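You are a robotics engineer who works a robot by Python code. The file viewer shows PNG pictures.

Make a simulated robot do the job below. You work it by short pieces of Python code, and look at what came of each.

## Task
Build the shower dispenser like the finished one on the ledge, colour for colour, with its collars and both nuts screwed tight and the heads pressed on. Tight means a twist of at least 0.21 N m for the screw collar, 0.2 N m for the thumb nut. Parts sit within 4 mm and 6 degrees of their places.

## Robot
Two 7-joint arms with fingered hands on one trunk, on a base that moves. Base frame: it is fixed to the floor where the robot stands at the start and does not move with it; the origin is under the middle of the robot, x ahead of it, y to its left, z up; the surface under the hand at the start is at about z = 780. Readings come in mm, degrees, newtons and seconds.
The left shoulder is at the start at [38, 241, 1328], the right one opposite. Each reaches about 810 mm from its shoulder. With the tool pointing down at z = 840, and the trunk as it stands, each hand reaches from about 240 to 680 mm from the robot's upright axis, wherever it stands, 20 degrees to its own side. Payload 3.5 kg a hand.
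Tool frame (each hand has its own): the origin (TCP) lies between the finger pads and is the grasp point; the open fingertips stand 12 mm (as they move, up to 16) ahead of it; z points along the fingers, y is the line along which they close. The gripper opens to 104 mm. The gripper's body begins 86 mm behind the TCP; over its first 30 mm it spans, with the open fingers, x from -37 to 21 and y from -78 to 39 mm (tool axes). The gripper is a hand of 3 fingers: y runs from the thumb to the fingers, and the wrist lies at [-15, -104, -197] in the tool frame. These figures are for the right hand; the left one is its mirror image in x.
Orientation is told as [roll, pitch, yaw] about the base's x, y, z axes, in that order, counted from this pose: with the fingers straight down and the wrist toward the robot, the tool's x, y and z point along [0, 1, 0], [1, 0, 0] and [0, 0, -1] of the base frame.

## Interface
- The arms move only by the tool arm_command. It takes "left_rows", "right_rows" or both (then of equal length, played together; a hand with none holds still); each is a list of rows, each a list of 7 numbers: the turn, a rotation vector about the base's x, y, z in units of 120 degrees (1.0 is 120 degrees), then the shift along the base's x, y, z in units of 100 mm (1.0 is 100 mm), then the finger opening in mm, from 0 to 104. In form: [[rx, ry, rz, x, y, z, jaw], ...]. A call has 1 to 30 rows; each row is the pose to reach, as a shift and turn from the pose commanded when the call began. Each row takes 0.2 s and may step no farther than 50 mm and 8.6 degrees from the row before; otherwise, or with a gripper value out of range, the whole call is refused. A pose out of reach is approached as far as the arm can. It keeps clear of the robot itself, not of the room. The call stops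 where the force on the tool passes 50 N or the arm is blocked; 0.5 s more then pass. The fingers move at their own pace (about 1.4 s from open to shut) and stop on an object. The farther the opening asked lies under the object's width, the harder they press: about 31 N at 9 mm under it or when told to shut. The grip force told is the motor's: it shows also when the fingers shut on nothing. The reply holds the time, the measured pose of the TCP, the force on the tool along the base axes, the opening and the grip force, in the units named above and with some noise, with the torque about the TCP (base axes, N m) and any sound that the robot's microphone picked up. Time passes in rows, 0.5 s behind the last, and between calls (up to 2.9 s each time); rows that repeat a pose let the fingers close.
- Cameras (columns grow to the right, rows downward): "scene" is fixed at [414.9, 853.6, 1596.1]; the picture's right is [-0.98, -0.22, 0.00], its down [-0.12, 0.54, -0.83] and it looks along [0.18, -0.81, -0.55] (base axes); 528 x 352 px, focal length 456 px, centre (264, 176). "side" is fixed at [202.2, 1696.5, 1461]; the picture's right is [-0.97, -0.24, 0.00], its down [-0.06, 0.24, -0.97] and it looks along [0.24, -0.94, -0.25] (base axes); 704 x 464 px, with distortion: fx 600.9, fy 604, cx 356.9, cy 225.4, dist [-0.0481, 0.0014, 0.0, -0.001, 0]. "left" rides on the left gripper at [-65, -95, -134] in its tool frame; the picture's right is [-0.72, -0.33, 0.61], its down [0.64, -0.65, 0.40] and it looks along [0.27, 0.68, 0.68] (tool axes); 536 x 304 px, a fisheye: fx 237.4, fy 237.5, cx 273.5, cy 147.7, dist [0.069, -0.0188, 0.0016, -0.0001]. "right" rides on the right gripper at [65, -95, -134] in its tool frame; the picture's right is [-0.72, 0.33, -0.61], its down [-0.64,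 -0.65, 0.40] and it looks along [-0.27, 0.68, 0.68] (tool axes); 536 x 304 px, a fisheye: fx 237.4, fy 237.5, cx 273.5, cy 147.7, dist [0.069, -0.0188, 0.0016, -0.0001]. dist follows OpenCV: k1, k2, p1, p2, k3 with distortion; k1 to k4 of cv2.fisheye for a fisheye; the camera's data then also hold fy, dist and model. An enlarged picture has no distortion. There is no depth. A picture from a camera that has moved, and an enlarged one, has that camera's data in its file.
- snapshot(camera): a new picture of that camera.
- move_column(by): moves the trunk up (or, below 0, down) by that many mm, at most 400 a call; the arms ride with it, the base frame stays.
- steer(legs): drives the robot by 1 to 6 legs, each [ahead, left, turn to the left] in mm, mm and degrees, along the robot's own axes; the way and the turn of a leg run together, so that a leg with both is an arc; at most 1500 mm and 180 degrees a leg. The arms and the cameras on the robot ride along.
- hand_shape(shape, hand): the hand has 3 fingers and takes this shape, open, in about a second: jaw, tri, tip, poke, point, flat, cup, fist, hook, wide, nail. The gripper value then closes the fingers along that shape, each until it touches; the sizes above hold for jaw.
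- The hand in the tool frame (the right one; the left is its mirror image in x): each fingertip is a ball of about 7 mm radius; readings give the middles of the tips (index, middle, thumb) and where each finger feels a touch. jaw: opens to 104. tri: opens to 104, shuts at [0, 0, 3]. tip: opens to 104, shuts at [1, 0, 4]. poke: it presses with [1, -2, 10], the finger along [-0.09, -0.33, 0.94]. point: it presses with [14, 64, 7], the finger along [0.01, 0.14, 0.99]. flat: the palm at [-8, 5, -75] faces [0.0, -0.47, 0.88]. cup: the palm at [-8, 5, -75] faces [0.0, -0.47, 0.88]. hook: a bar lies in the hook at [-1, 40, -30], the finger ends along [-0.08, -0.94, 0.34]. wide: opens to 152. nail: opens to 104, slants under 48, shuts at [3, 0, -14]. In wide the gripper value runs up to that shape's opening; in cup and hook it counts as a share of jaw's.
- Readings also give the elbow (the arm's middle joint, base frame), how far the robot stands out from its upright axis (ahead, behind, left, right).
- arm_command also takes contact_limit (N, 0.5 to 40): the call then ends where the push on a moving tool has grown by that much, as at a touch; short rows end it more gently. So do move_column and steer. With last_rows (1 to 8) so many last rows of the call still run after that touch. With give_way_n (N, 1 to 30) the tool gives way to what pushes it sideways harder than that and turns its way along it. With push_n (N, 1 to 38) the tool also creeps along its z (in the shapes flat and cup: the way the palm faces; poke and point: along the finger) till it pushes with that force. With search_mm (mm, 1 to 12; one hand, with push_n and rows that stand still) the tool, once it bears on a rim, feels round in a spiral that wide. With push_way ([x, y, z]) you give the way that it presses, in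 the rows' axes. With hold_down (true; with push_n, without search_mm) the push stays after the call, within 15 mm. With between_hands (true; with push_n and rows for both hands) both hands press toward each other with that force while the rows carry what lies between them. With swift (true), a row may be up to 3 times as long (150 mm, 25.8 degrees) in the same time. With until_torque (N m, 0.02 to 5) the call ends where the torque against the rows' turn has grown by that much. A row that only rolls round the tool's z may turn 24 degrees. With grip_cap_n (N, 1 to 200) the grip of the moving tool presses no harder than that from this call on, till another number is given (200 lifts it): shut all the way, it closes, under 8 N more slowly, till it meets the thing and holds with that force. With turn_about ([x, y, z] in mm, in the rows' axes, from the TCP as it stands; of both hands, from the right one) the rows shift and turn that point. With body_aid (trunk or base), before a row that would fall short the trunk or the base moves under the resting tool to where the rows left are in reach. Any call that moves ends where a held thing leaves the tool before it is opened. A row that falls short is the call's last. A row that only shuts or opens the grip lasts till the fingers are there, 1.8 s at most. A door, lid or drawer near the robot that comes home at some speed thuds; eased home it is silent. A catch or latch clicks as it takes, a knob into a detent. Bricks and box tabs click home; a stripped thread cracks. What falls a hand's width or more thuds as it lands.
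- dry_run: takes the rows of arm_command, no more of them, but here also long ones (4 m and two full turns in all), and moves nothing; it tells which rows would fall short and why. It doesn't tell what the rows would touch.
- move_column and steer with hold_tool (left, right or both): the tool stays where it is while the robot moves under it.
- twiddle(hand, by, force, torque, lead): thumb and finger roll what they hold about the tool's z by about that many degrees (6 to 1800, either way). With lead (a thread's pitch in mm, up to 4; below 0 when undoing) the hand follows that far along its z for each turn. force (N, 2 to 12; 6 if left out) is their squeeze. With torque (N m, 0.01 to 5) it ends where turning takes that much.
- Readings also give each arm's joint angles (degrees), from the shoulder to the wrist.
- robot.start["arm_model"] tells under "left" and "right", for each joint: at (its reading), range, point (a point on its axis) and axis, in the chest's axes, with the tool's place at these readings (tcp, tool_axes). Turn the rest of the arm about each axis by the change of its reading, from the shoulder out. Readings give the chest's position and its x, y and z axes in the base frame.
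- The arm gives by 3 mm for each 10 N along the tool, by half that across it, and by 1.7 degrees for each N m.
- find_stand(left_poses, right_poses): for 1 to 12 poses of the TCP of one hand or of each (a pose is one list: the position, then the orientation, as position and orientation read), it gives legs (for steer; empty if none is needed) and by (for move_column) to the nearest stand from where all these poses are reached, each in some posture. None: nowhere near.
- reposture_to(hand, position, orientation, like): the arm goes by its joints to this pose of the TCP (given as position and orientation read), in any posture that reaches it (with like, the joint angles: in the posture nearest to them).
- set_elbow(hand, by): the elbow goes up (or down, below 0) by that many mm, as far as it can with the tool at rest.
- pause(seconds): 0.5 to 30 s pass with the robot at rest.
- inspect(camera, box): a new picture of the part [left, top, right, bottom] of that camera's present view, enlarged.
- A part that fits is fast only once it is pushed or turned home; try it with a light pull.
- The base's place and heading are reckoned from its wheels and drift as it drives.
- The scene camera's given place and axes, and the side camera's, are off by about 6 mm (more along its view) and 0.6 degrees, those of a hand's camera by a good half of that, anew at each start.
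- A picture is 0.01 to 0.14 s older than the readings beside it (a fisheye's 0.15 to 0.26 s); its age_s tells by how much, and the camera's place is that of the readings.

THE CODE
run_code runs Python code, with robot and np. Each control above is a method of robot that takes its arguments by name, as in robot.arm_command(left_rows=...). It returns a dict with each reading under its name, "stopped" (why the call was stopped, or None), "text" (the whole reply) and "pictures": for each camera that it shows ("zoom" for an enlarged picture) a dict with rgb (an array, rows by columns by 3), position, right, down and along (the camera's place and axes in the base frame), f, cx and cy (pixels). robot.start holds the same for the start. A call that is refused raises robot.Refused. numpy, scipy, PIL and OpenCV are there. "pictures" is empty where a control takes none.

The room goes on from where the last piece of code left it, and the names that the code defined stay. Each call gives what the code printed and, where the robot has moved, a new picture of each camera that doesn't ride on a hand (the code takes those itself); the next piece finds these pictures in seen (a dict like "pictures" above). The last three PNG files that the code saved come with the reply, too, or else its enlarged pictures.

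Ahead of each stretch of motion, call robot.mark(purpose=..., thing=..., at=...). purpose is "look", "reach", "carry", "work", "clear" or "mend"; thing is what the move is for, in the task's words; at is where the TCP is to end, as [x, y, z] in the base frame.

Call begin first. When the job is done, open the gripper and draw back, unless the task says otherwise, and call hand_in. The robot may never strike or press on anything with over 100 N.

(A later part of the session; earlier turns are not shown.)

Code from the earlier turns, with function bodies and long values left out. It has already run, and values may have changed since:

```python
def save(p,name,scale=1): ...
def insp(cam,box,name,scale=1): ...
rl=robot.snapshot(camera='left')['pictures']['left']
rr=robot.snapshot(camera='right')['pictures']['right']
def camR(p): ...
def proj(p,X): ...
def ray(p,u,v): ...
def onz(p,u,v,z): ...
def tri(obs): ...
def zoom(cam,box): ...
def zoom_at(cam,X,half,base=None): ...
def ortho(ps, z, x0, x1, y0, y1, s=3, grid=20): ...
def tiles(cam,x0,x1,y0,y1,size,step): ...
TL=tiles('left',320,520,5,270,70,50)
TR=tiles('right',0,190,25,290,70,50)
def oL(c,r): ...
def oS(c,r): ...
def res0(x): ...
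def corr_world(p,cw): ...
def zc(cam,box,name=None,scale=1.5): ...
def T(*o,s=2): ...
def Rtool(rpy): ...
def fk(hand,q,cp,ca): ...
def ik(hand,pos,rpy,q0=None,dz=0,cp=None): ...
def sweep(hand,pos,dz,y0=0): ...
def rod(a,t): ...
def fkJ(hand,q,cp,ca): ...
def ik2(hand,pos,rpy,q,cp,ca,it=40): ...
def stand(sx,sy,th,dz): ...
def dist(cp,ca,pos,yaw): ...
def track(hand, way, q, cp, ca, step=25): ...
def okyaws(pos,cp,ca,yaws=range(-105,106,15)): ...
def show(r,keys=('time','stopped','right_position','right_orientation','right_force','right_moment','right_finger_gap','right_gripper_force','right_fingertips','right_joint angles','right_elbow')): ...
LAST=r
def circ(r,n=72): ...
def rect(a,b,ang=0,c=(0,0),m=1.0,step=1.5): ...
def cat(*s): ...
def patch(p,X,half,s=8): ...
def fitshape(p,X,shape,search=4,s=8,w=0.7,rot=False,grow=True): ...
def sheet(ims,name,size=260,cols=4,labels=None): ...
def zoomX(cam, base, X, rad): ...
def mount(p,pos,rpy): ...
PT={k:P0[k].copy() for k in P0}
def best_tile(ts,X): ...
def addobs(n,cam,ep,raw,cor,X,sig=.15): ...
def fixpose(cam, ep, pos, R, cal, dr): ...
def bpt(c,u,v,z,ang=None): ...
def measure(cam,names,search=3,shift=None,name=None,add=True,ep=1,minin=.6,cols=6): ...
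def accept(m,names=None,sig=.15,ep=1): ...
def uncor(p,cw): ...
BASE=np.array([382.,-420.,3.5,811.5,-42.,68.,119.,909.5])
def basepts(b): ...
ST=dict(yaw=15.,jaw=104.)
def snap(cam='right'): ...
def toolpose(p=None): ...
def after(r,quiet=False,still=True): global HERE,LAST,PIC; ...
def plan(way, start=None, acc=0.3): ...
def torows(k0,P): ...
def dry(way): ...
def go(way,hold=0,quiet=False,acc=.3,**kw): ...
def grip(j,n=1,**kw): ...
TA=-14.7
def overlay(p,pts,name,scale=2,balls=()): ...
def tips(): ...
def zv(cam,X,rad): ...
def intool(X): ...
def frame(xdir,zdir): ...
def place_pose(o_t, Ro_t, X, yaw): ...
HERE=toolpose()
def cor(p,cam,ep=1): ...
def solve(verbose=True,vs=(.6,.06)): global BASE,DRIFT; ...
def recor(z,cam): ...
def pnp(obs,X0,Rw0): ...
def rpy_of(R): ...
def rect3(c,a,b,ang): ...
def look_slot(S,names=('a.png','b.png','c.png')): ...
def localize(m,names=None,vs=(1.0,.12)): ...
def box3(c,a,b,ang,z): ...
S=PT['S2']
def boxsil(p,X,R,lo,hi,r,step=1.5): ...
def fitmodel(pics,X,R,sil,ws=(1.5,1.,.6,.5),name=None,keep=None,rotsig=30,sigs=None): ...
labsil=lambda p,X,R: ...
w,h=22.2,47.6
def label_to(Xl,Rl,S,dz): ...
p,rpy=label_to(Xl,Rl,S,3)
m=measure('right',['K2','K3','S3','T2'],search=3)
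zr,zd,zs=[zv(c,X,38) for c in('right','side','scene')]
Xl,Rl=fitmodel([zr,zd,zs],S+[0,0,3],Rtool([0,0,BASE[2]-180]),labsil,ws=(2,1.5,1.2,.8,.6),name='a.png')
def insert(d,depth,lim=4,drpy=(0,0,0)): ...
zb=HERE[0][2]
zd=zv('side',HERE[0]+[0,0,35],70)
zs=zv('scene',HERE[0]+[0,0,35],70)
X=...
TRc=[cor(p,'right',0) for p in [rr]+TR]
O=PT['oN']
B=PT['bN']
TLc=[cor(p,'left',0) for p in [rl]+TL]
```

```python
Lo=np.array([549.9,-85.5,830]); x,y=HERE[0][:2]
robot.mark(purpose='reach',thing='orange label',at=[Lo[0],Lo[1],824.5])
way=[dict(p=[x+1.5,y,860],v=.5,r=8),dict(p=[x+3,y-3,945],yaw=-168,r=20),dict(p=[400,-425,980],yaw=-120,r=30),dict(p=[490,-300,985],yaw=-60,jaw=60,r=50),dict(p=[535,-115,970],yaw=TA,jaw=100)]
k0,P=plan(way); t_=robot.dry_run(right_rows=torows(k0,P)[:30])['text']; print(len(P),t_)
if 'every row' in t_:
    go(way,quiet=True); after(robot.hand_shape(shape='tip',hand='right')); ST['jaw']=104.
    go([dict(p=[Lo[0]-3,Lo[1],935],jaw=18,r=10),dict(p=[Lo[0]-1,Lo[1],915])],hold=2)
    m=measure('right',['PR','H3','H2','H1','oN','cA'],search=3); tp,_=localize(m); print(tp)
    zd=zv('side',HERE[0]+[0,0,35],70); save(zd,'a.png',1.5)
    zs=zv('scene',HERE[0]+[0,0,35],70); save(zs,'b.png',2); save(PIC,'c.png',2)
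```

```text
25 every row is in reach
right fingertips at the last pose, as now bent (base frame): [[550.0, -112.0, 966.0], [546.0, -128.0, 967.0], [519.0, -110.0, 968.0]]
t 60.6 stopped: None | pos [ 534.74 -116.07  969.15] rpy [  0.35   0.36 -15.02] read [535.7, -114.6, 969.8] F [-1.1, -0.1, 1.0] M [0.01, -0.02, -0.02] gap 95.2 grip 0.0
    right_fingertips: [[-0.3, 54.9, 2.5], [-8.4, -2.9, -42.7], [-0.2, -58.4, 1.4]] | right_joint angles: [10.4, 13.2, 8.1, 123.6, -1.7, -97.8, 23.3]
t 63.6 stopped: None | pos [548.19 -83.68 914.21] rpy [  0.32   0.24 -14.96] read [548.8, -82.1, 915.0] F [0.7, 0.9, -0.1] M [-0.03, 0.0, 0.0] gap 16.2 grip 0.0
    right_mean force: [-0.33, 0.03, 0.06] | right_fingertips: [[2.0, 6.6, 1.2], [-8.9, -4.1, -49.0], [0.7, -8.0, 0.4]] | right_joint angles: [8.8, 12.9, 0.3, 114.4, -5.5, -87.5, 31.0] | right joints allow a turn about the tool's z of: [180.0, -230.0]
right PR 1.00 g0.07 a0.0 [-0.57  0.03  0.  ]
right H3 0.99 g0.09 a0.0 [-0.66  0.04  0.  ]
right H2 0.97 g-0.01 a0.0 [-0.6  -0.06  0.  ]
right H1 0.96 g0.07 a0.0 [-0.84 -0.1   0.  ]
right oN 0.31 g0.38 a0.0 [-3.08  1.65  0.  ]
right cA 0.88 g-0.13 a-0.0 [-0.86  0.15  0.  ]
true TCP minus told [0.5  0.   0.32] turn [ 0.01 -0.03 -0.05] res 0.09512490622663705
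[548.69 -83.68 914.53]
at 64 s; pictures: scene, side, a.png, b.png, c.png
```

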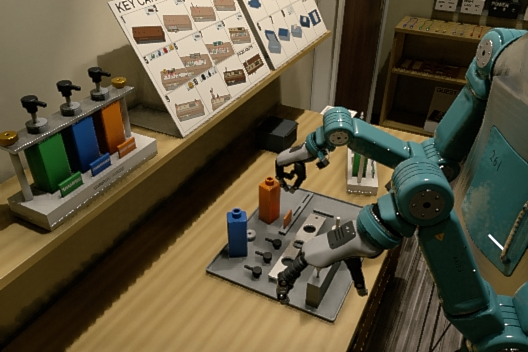

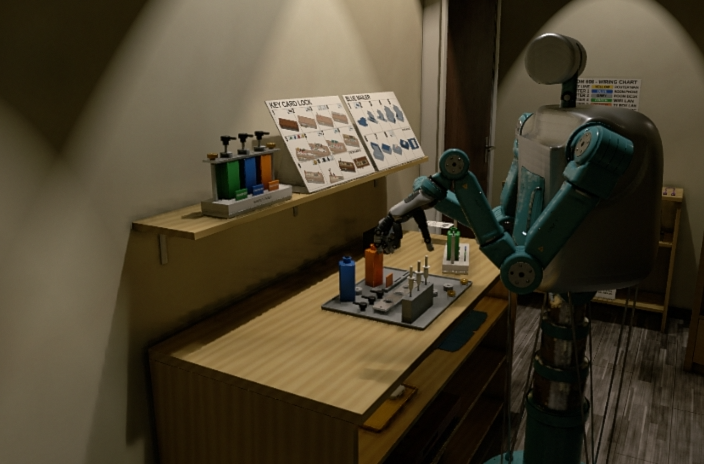

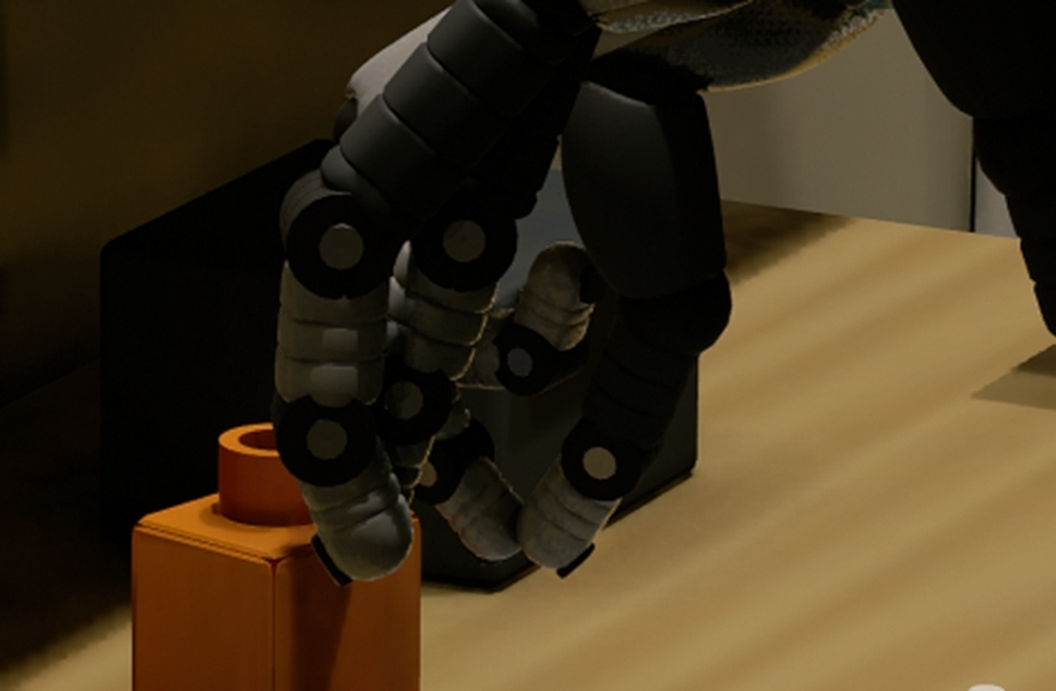

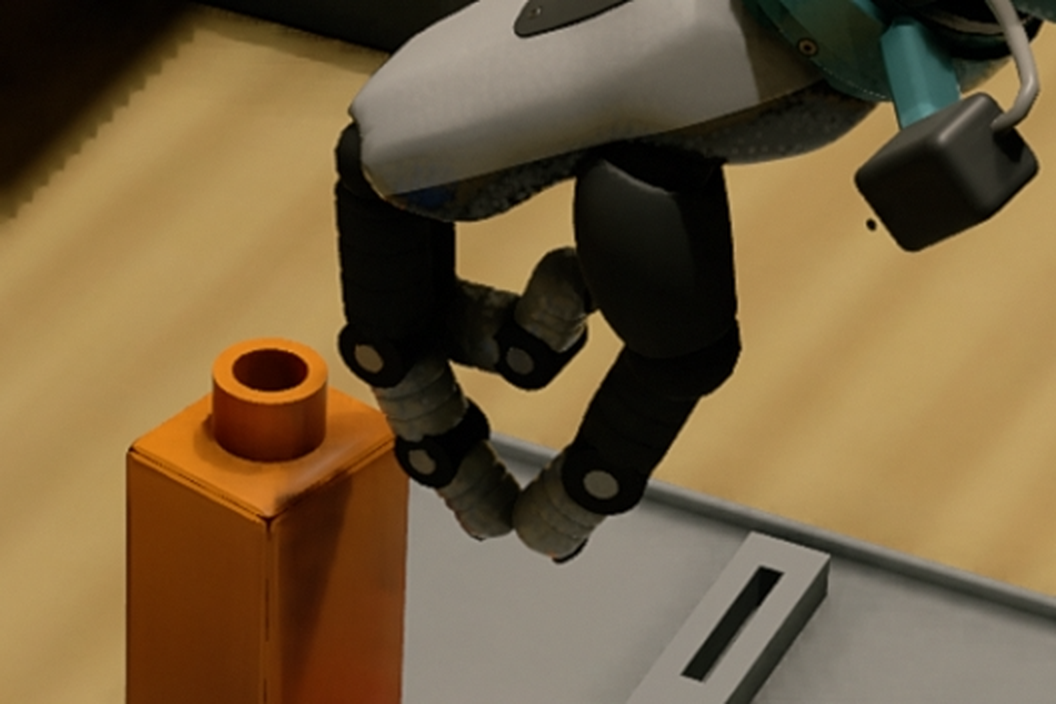

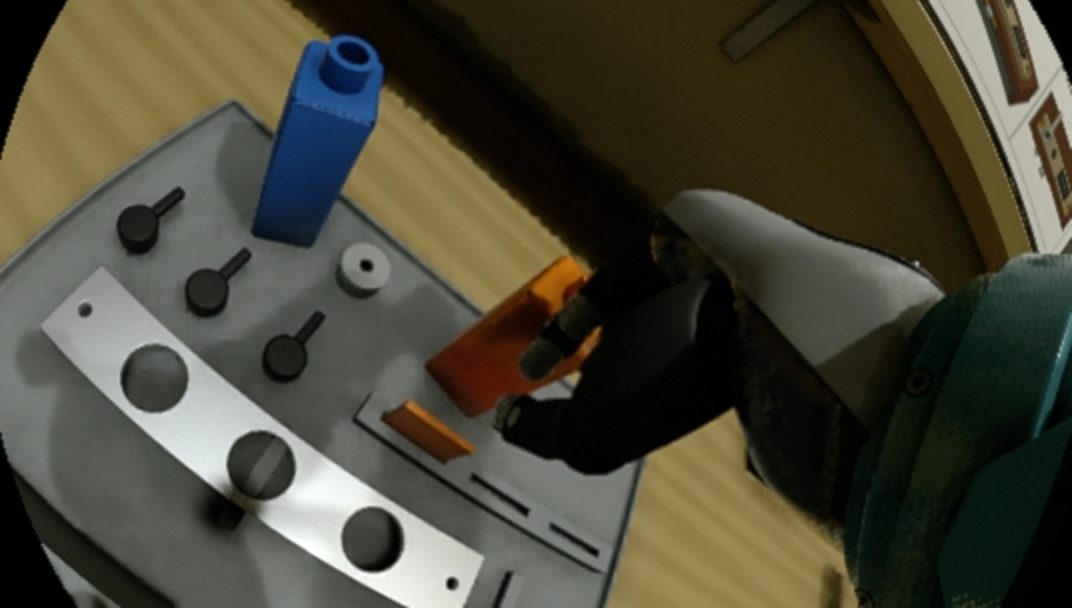

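```python
xt=np.array([.254,.967,0]); Pg=Lo+4*xt
p=HERE[0]+(Pg-tp)
go([dict(p=[p[0]-2,p[1]+.5,885],rpy=[0,-4.5,TA],v=.3,r=8),dict(p=[p[0]-.5,p[1],848],v=.3)],hold=2)
m=measure('right',['PR','H3','H2','H1','cA'],search=3); tp,_=localize(m); print(tp,Pg)
zd=zv('side',HERE[0]+[10,0,30],70); overlay(zd,[rect3(Lo,4,45,TA)],'a.png',1.5,[(t,7) for t in tips()[[0,2]]])
zs=zv('scene',HERE[0]+[10,0,30],70); overlay(zs,[rect3(Lo,4,45,TA)],'b.png',2)
zr=zv('right',HERE[0]+[10,0,10],60); overlay(zr,[rect3(Lo,4,45,TA)],'c.png',1.5)
```

```text
t 65.3 stopped: None | pos [551.13 -81.02 848.97] rpy [ -0.04  -4.58 -14.51] read [550.4, -80.2, 849.7] F [0.0, 0.0, 0.0] M [0.02, 0.05, -0.02] gap 18.1 grip 0.1
    right_mean force: [-0.04, -0.39, 0.33] | right_fingertips: [[0.0, 15.8, 4.0], [-9.3, -3.9, -46.8], [-0.6, -17.0, 3.6]] | right_joint angles: [2.9, 11.1, -2.0, 105.7, -12.3, -69.6, 35.9] | right joints allow a turn about the tool's z of: [50.0, -220.0]
right H3 0.99 g0.11 a0.0 [-0.09  0.18  0.  ]
right H2 0.93 g0.09 a0.0 [-0.18  0.17  0.  ]
right H1 0.96 g0.06 a0.0 [-0.31  0.14  0.  ]
right cA 0.95 g-0.12 a0.0 [-0.34  0.4   0.  ]
true TCP minus told [ 0.06 -0.21  0.17] turn [ 0.01 -0.02 -0.07] res 0.021922256079321304
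[551.19 -81.23 849.14] [550.92 -81.63 830.  ]
at 65 s; pictures: scene, side, a.png, b.png, c.png
```

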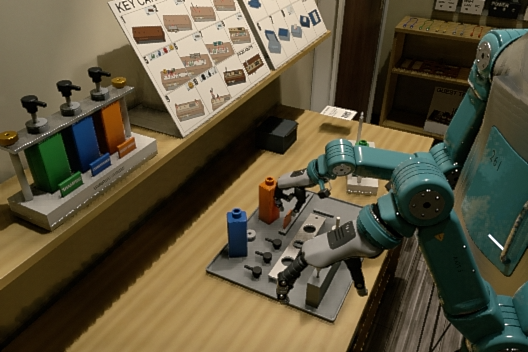

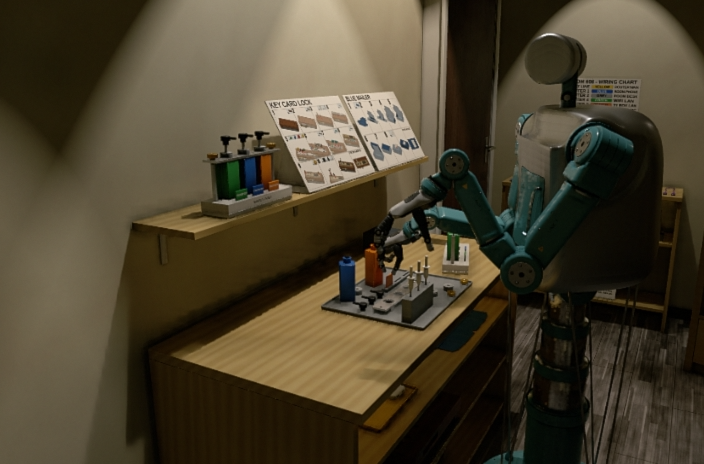

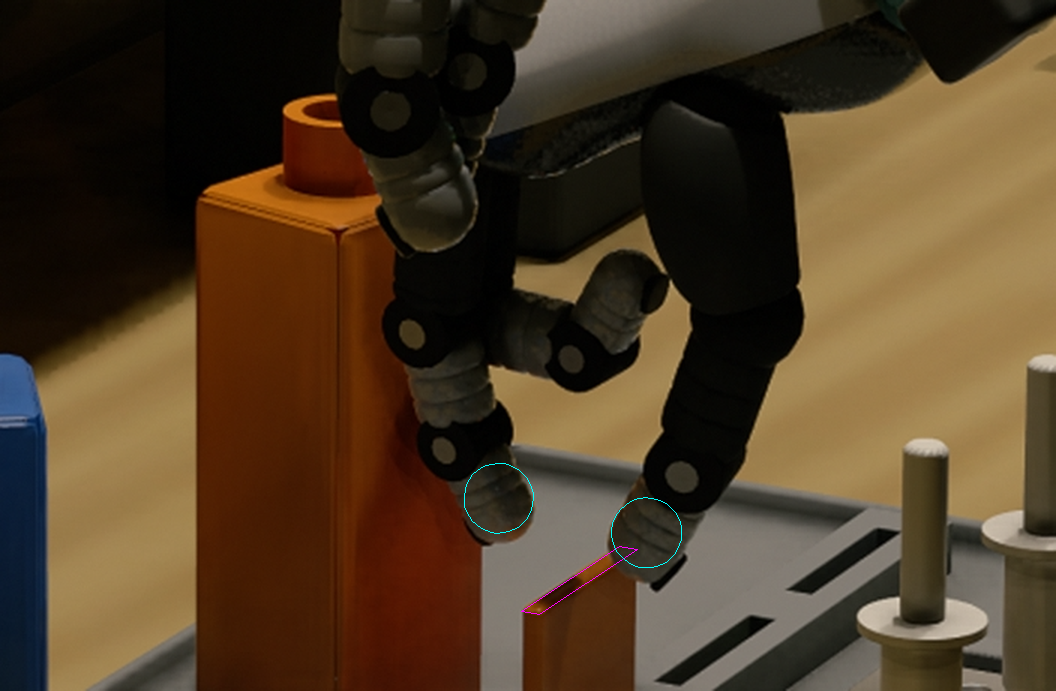

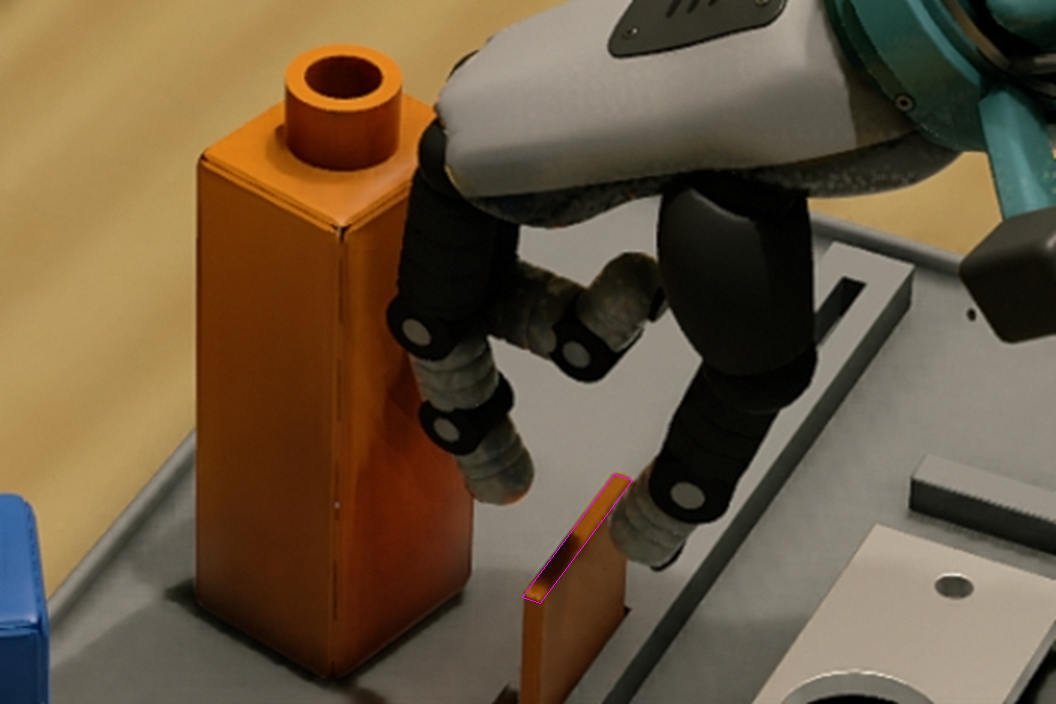

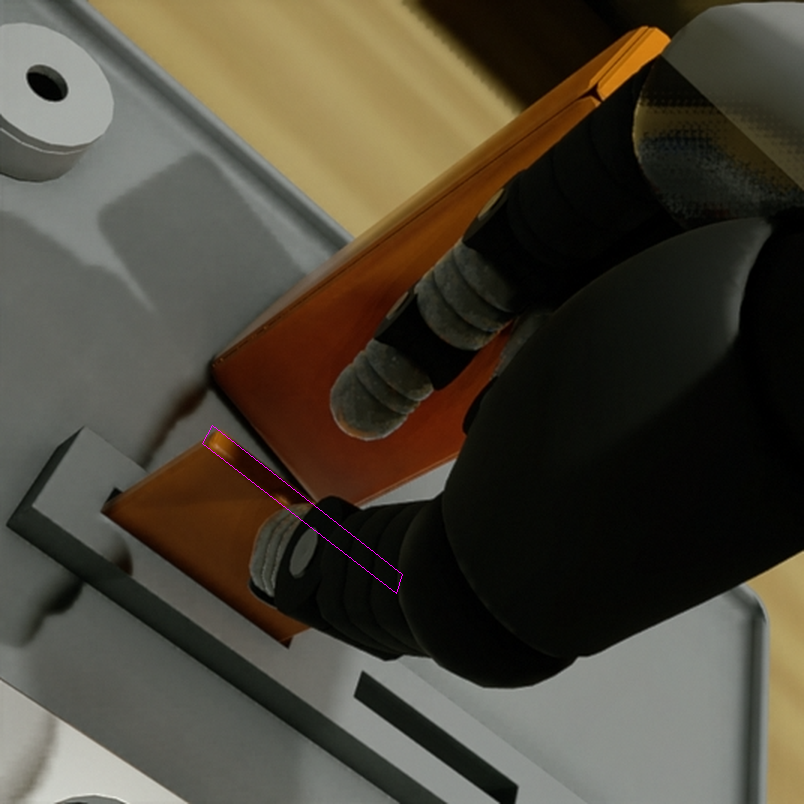

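```python
p=HERE[0]+(Pg-tp)
go([dict(p=[p[0],p[1],823.5],rpy=[0,-4,TA],v=.12)],contact_limit=3)
if not LAST['stopped']:
    grip(0,2,grip_cap_n=15)
zd=zv('side',HERE[0]+[10,0,20],60); overlay(zd,[rect3(Lo,4,45,TA)],'a.png',1.5)
zs=zv('scene',HERE[0]+[10,0,30],70); overlay(zs,[rect3(Lo,4,45,TA)],'b.png',2)
m=measure('scene',['oN'])
```

```text
t 66.7 stopped: None | pos [551.   -82.04 823.74] rpy [ -0.32  -4.11 -14.55] read [551.4, -81.8, 824.1] F [0.5, 0.5, -0.1] M [-0.05, -0.03, -0.03] gap 18.1 grip 0.0
    right_fingertips: [[0.0, 15.8, 4.0], [-9.3, -3.9, -46.8], [-0.6, -17.0, 3.6]] | right_joint angles: [2.8, 12.9, -4.1, 101.1, -12.4, -65.9, 39.4] | right joints allow a turn about the tool's z of: [60.0, -210.0]
t 68.6 stopped: None | pos [551.04 -82.13 823.86] rpy [  0.07  -3.98 -14.82] read [550.1, -81.0, 824.1] F [-0.2, 0.3, 0.6] M [0.03, -0.03, -0.03] gap 1.3 grip 15.2
    right_mean force: [-0.07, -0.11, 0.13] | right_fingertips: [[4.1, 6.7, 3.4], [-8.8, -2.8, -55.0], [0.2, -6.5, 2.4]] | right_touch: [[4.4, 2.6, 4.4], -, [0.8, -1.6, 3.1]] | right_joint angles: [2.7, 12.8, -3.9, 101.3, -12.1, -66.1, 39.5] | right joints allow a turn about the tool's z of: [60.0, -210.0]
scene oN 0.98 g-0.24 a0.0 [ 0.59 -0.67  0.  ]
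at 69 s; pictures: scene, side, a.png, b.png
```

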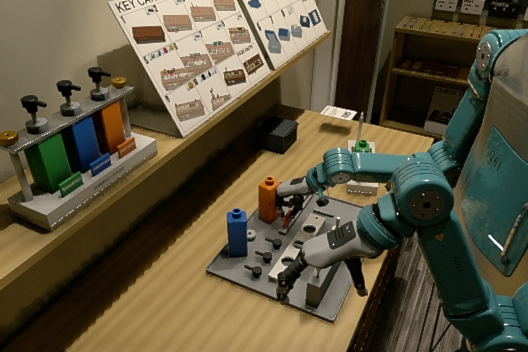

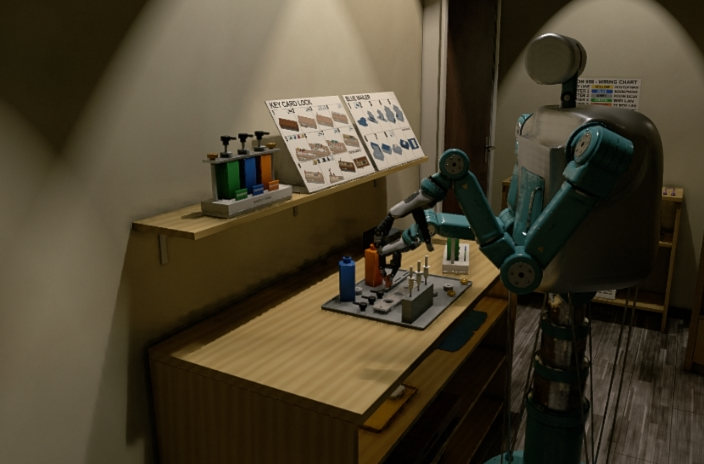

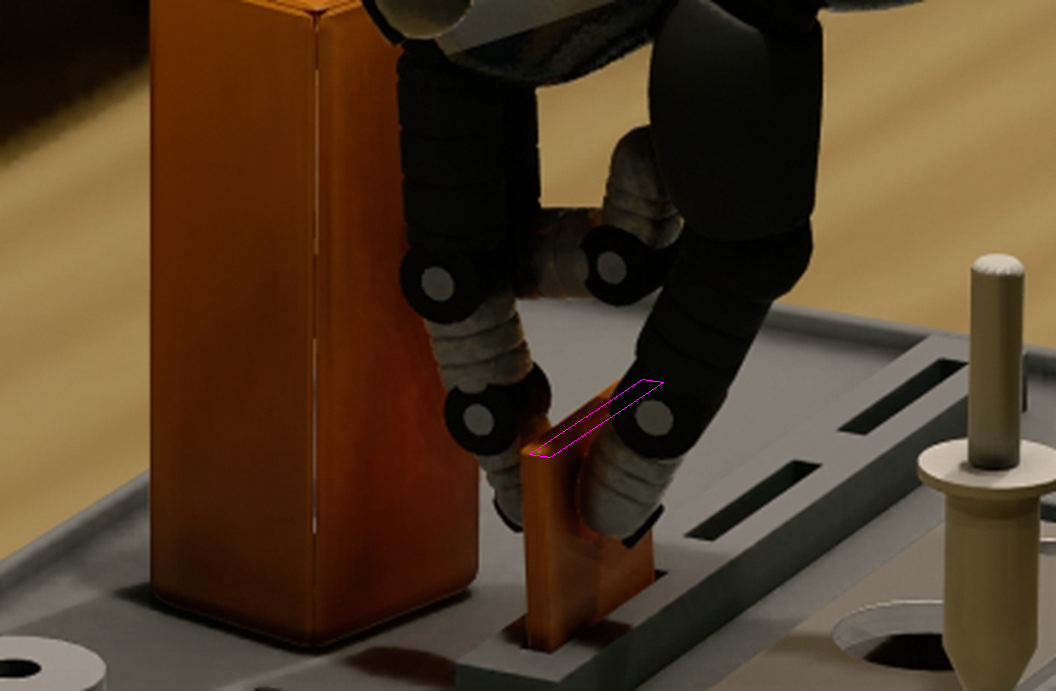

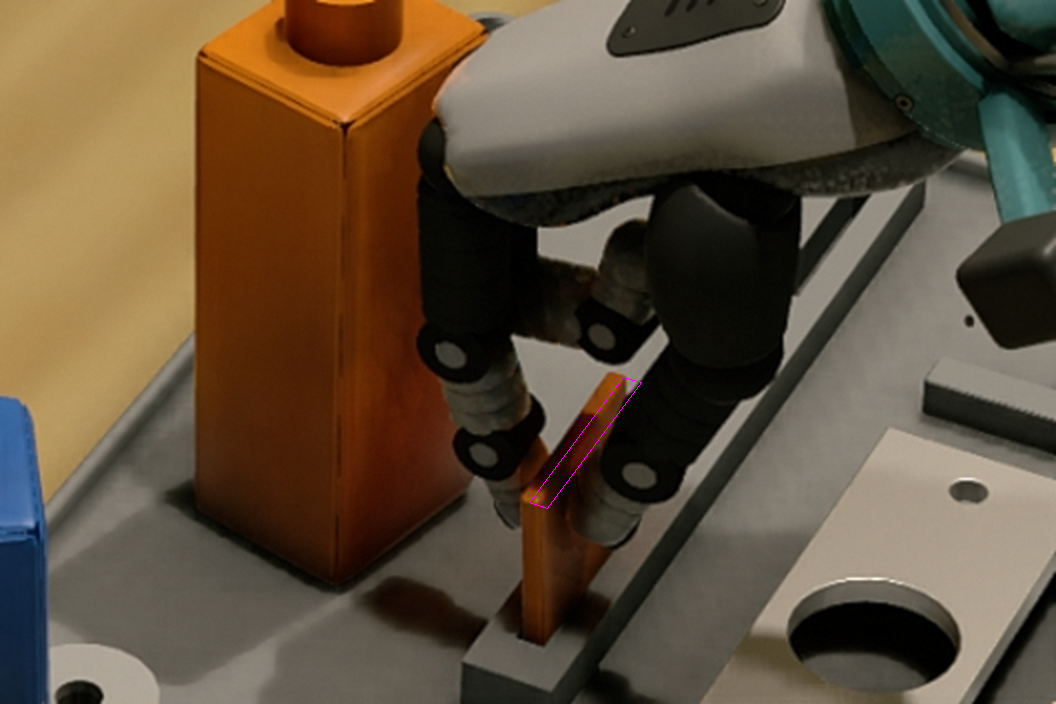

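```python
S=PT['S3']; robot.mark(purpose='carry',thing='orange label',at=[S[0],S[1],831])
go([dict(d=[0,0,24],v=.2,r=5),dict(p=[525,-100,885],v=.5,r=20),dict(p=[495,-175,920],rpy=[0,-4,-25],v=.7)],hold=2)
X=HERE[0]-[0,0,18]; zr,zd,zs=[zv(c,X,40) for c in('right','side','scene')]
save(zr,'a.png',2); save(zd,'b.png',1.5); save(zs,'c.png',2)
```

```text
t 71.1 stopped: None | pos [ 495.   -174.37  917.43] rpy [ -0.38  -3.79 -24.96] read [494.9, -174.7, 917.7] F [-0.1, -0.9, 0.6] M [-0.01, -0.02, -0.02] gap 1.0 grip 14.4
    right_mean force: [-0.26, -0.42, -0.21] | right_fingertips: [[4.1, 6.7, 3.4], [-8.8, -2.8, -59.1], [0.3, -5.2, 2.3]] | right_touch: [[3.3, 4.0, 3.3], -, [1.9, -1.7, 3.1]] | right_joint angles: [-7.2, 17.7, 10.8, 126.4, -4.9, -84.8, 37.0] | right joints allow a turn about the tool's z of: [210.0, -250.0]
at 71 s; pictures: scene, side, a.png, b.png, c.png
```

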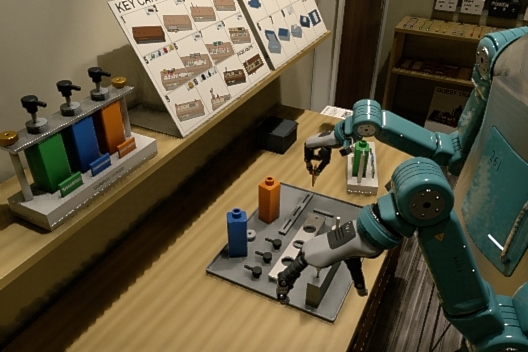

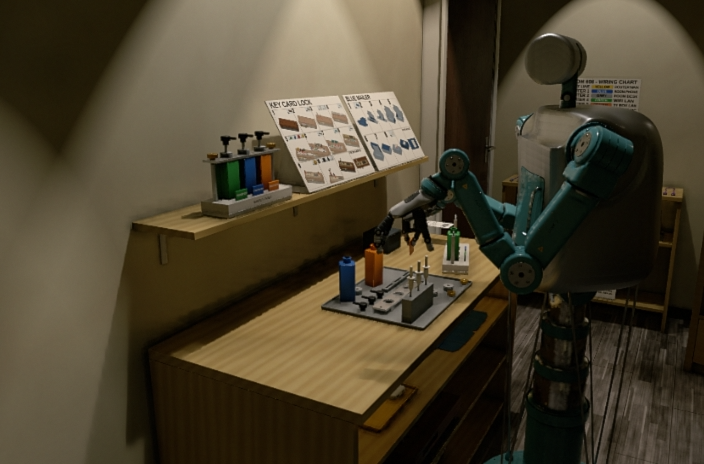

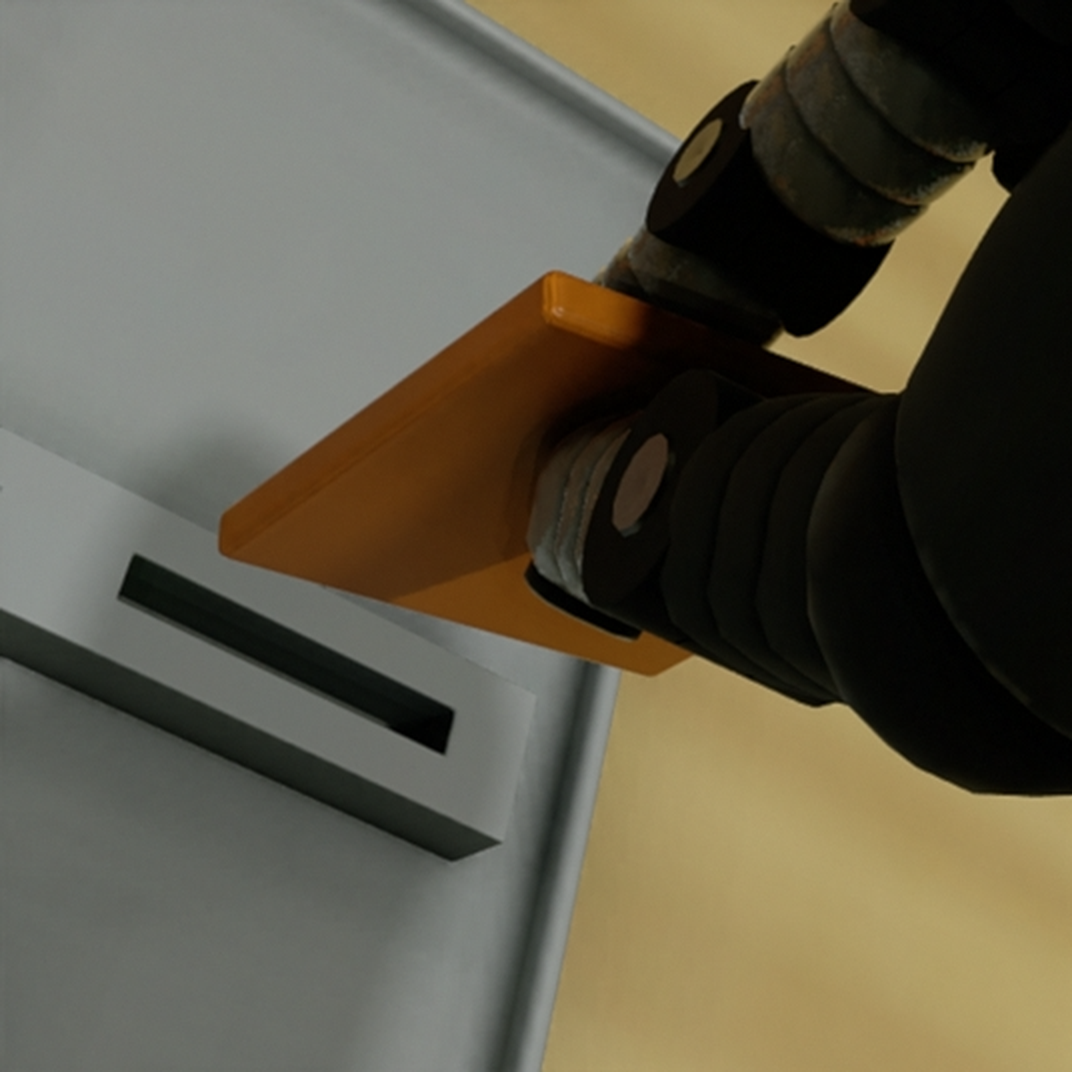

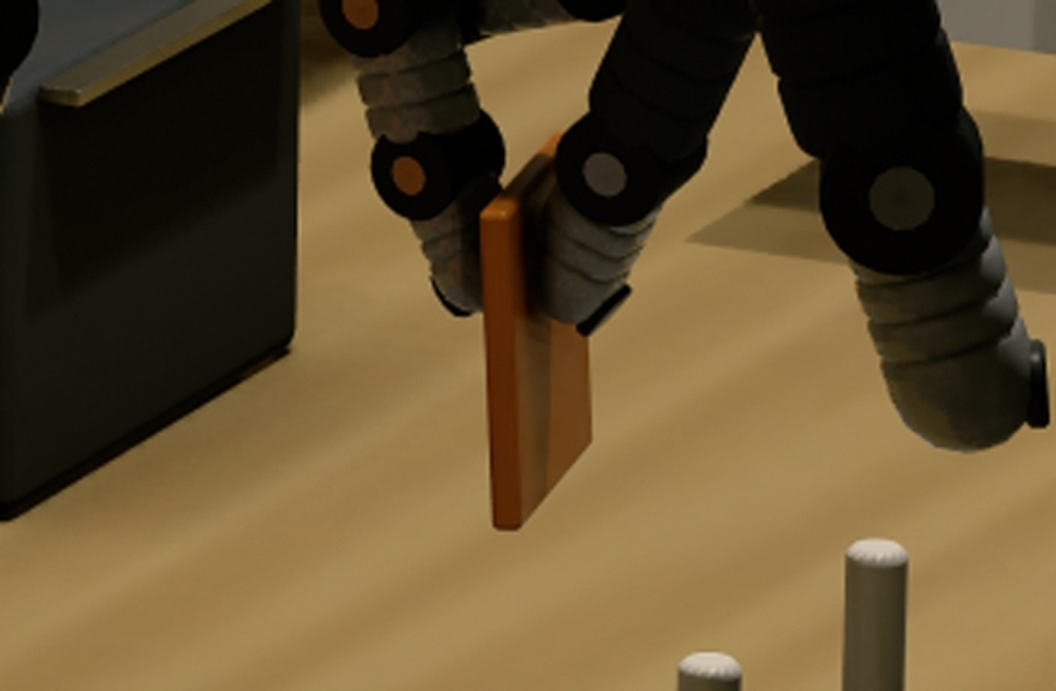

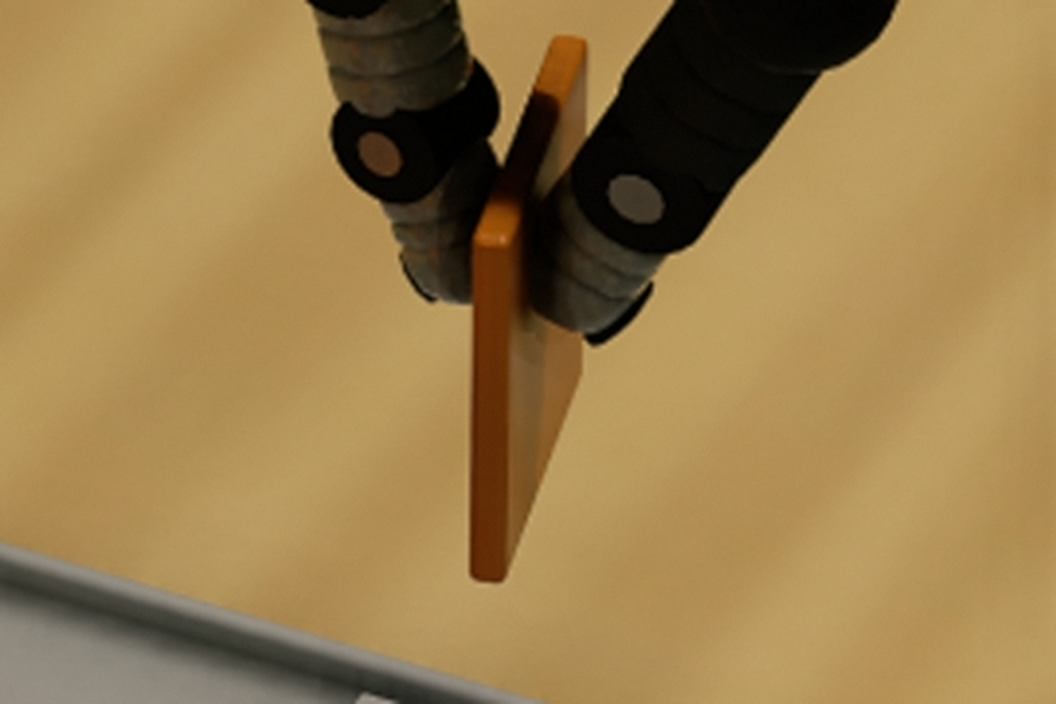

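```python
Xl,Rl=pnp([(zr,220/2,553/2,[w,-1.7,0]),(zr,652/2,676/2,[-w,-1.7,0]),(zr,547/2,318/2,[w,-1.7,-h]),(zd,497/1.5,213/1.5,[w,0,-h]),(zd,506/1.5,529/1.5,[w,0,0]),(zs,492/2,240/2,[w,0,-h]),(zs,488/2,581/2,[w,0,0]),(zs,570/2,38/2,[-w,0,-h])],X,HERE[2])
Xl,Rl=fitmodel([zr,zd,zs],Xl,Rl,labsil,name='a.png'); print(Xl,rpy_of(Rl),intool(Xl))
p,rpy=label_to(Xl,Rl,S,9); print(p,rpy)
way=[dict(p=[470,-330,975],yaw=-65,r=50),dict(p=[395,-470,980],rpy=[0,-3,-135],r=30),dict(p=[p[0],p[1]+3,945],rpy=[rpy[0],rpy[1],rpy[2]+10],r=15),dict(p=p,rpy=rpy,v=.55)]
dry(way); dry(way+[dict(d=[0,0,-35])])
Rp=Rtool(rpy); print('post 2 top in tool at the end',(PT['T2']+[0,0,18]-(p-[0,0,33]))@Rp)
```

```text
res [0.35 0.37 0.57 0.21 0.17 0.4  0.65 0.32]
inliers [(83, 84), (102, 104), (103, 104)]
[ 494.22 -179.45  877.57] [-0.91  3.24 -4.96] [-4.67 -1.2  39.91]
[ 342.23 -497.38  862.19] [   1.6    -6.52 -196.87]
26 rows; every row is in reach
right fingertips at the last pose, as now bent (base frame): [[333.0, -499.0, 862.0], [354.0, -490.0, 923.0], [347.0, -499.0, 862.0]]
27 rows; right hand would fall short: row 25, 26, 27 (row 25: the arm is stretched; short by 3.0 mm and 0.0 degrees; the last pose is in reach with the trunk moved by -150.0 mm; with body_aid the robot looks for a place from which the rows are in reach)
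right fingertips at the last pose, as now bent (base frame): [[333.0, -499.0, 827.0], [354.0, -490.0, 888.0], [347.0, -499.0, 827.0]]
post 2 top in tool at the end [  32.81  -41.87 -104.67]
at 71 s; pictures: scene, side, a.png
```

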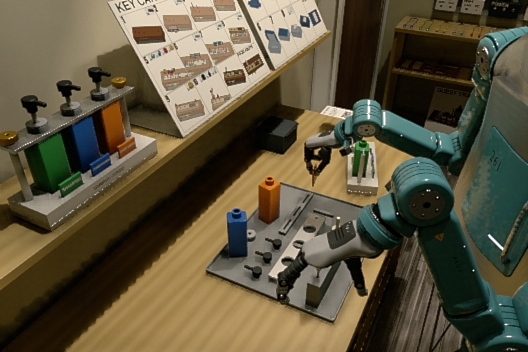

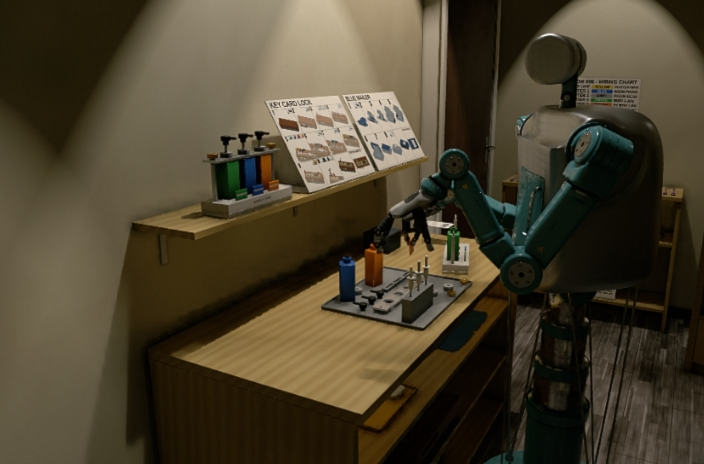

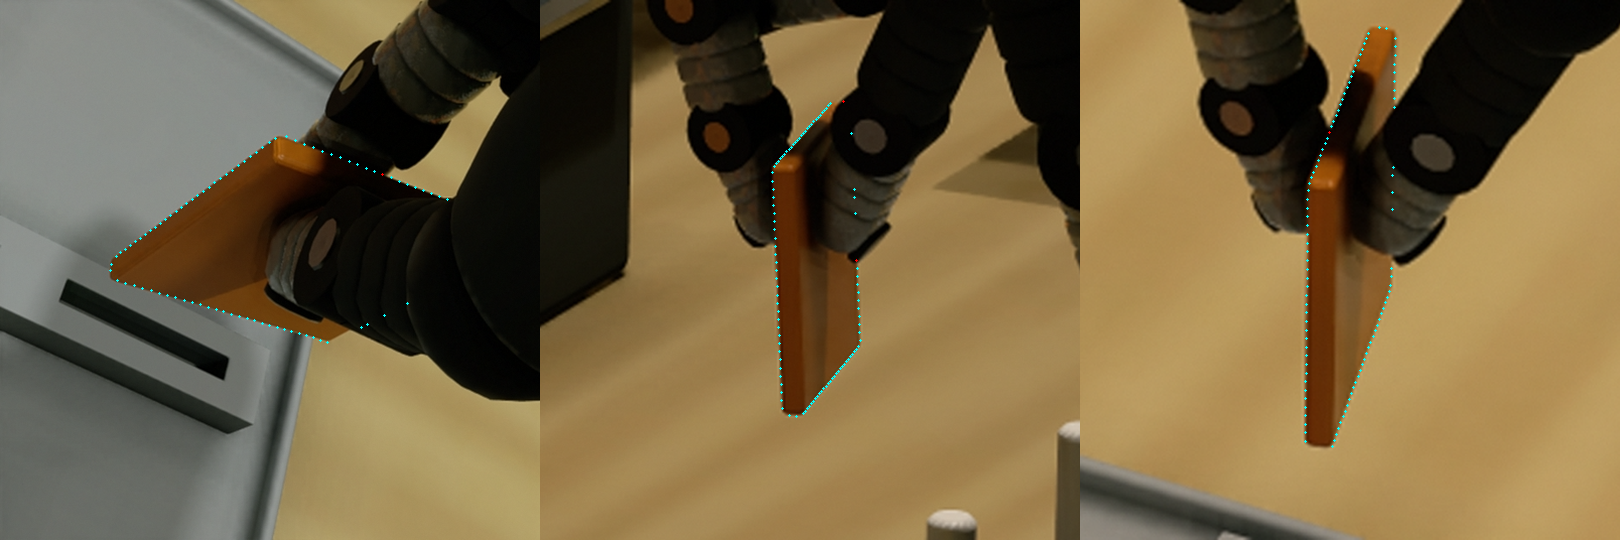

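```python
way=[dict(p=[470,-330,975],yaw=-65,r=50),dict(p=[395,-470,980],rpy=[0,-3,-135],r=30),dict(p=[p[0],p[1]+3,955],rpy=[rpy[0],rpy[1],rpy[2]+10],r=15),dict(p=p+[0,0,71],rpy=rpy,v=.55)]
go(way,quiet=True)
r=robot.move_column(by=-70); after(r,still=False); print(r['chest position'],r['left_position'])
m=measure('right',['K3','K2','T2'],search=3,name='b.png')
X=S+[0,0,25]; zr,zd,zs=[zv(c,X,40) for c in('right','side','scene')]
save(PIC,'c.png',2)
Xl,Rl=fitmodel([zr,zd,zs],S+[0,0,10]+HERE[0]-p-[0,0,1],Rtool([0,0,BASE[2]-180]),labsil,ws=(2.5,2,1.5,1.2,.8,.6),name='a.png'); print(Xl-S,rpy_of(Rl),BASE[2]-180)
```

```text
t 78.0 stopped: None | pos [ 339.63 -498.68  866.52] rpy [   1.79   -6.75 -196.69] read [340.9, -498.3, 866.3] F [-0.4, -0.5, 1.0] M [0.02, -0.04, -0.01] gap 1.3 grip 14.8
    right_fingertips: [[0.8, 5.9, 3.1], [-8.8, -2.8, -59.1], [5.5, -6.1, 2.7]] | right_touch: [[3.2, 3.1, 3.2], -, [4.5, -2.8, 2.9]] | right_joint angles: [50.0, 37.9, 82.7, 48.4, -76.8, -114.8, 119.9]
[64.4, 127.1, 1226.9] [423.3, 372.4, 995.2]
right K3 0.77 g0.13 a0.3 [-2.09  1.18  0.  ]
right K2 0.97 g0.06 a0.3 [-2.49  1.08  0.  ]
right T2 0.88 g-0.41 a0.0 [-2.14  1.08  0.  ]
inliers [(21, 29), (16, 28), (25, 41)]
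[-1.72 -3.55  7.95] [   2.05    3.64 -172.64] -176.66512549339885
at 78 s; pictures: scene, side, b.png, c.png, a.png
```

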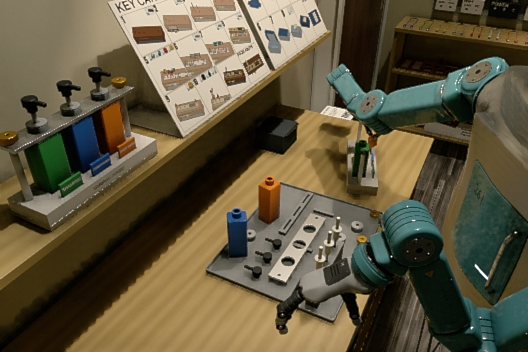

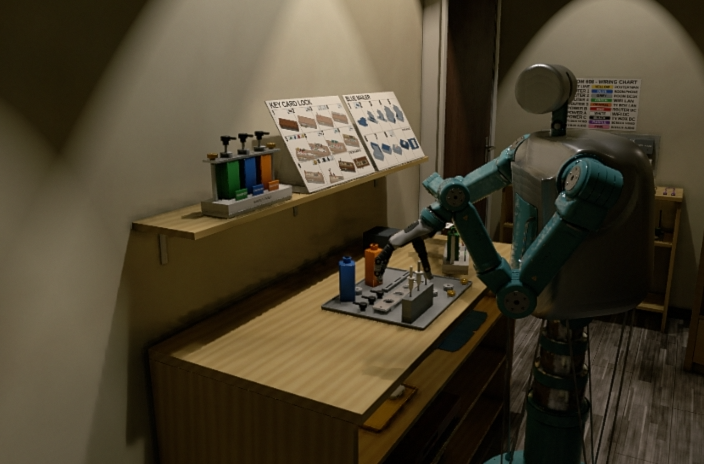

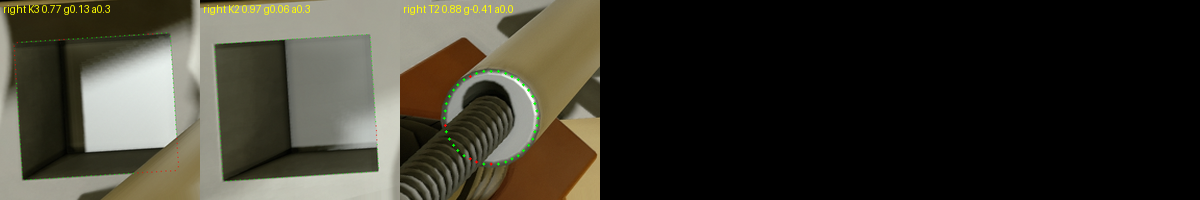

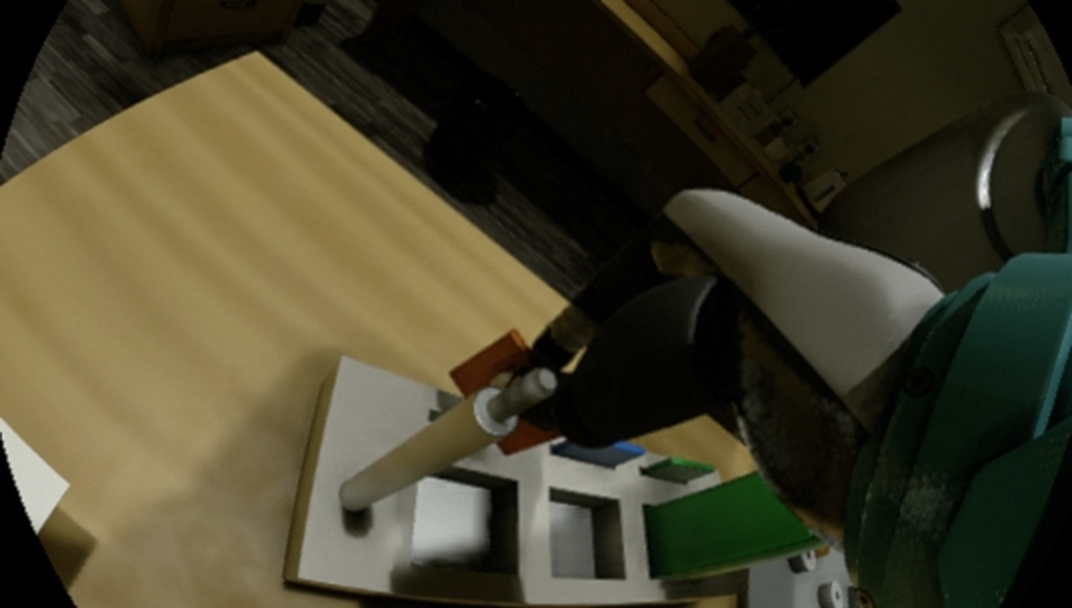

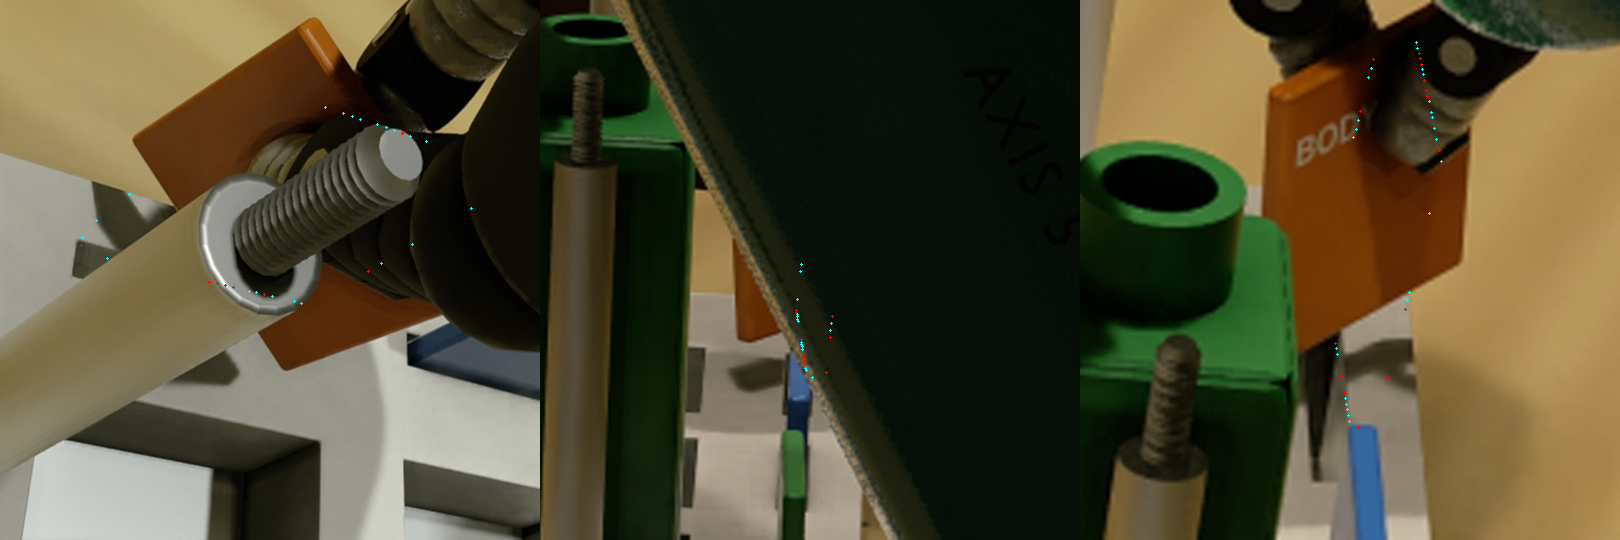

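```python
localize(m); zr=recor(zr,'right')
k1=540/536; k2=540/461; k3=540/352
Xl,Rl=pnp([(zr,134/k1,139/k1,[w,-1.7,0]),(zr,285/k1,371/k1,[-w,-1.7,0]),(zr,298/k1,28/k1,[w,-1.7,-h]),(zs,(1277-1080+135)/k3,95/k3,[-w,0,-h]),(zs,(1461-1080+135)/k3,261/k3,[w,1.7,0]),(zd,(745-540+142)/k2,341/k2,[-w,0,0])],S+[0,0,15],Rtool([0,0,-218]))
print(Xl-S,rpy_of(Rl))
Xl,Rl=fitmodel([zr,zd,zs],Xl,Rl,labsil,name='a.png'); print(Xl-S,rpy_of(Rl),intool(Xl))
p,rpy=label_to(Xl,Rl,S,5); print(p,rpy); dry([dict(p=p,rpy=rpy),dict(d=[0,0,-31])])
```

```text
true TCP minus told [ 2.16 -0.96 -0.11] turn [-0.02 -0.03 -0.1 ] res 0.11451413746987527
res [0.71 1.14 0.68 0.61 0.99 0.78]
[-2.02 -5.7  13.07] [  3.51  -4.15 142.35]
inliers [(49, 62), (27, 33), (73, 82)]
[-2.5  -4.53 14.01] [  3.63  -3.58 141.72] [-1.73 -2.31 39.19]
[ 340.06 -495.11  857.53] [  -0.26   -2.09 -155.02]
9 rows; every row is in reach
right fingertips at the last pose, as now bent (base frame): [[337.0, -497.0, 823.0], [343.0, -484.0, 885.0], [350.0, -496.0, 822.0]]
at 78 s; pictures: scene, side, a.png
```

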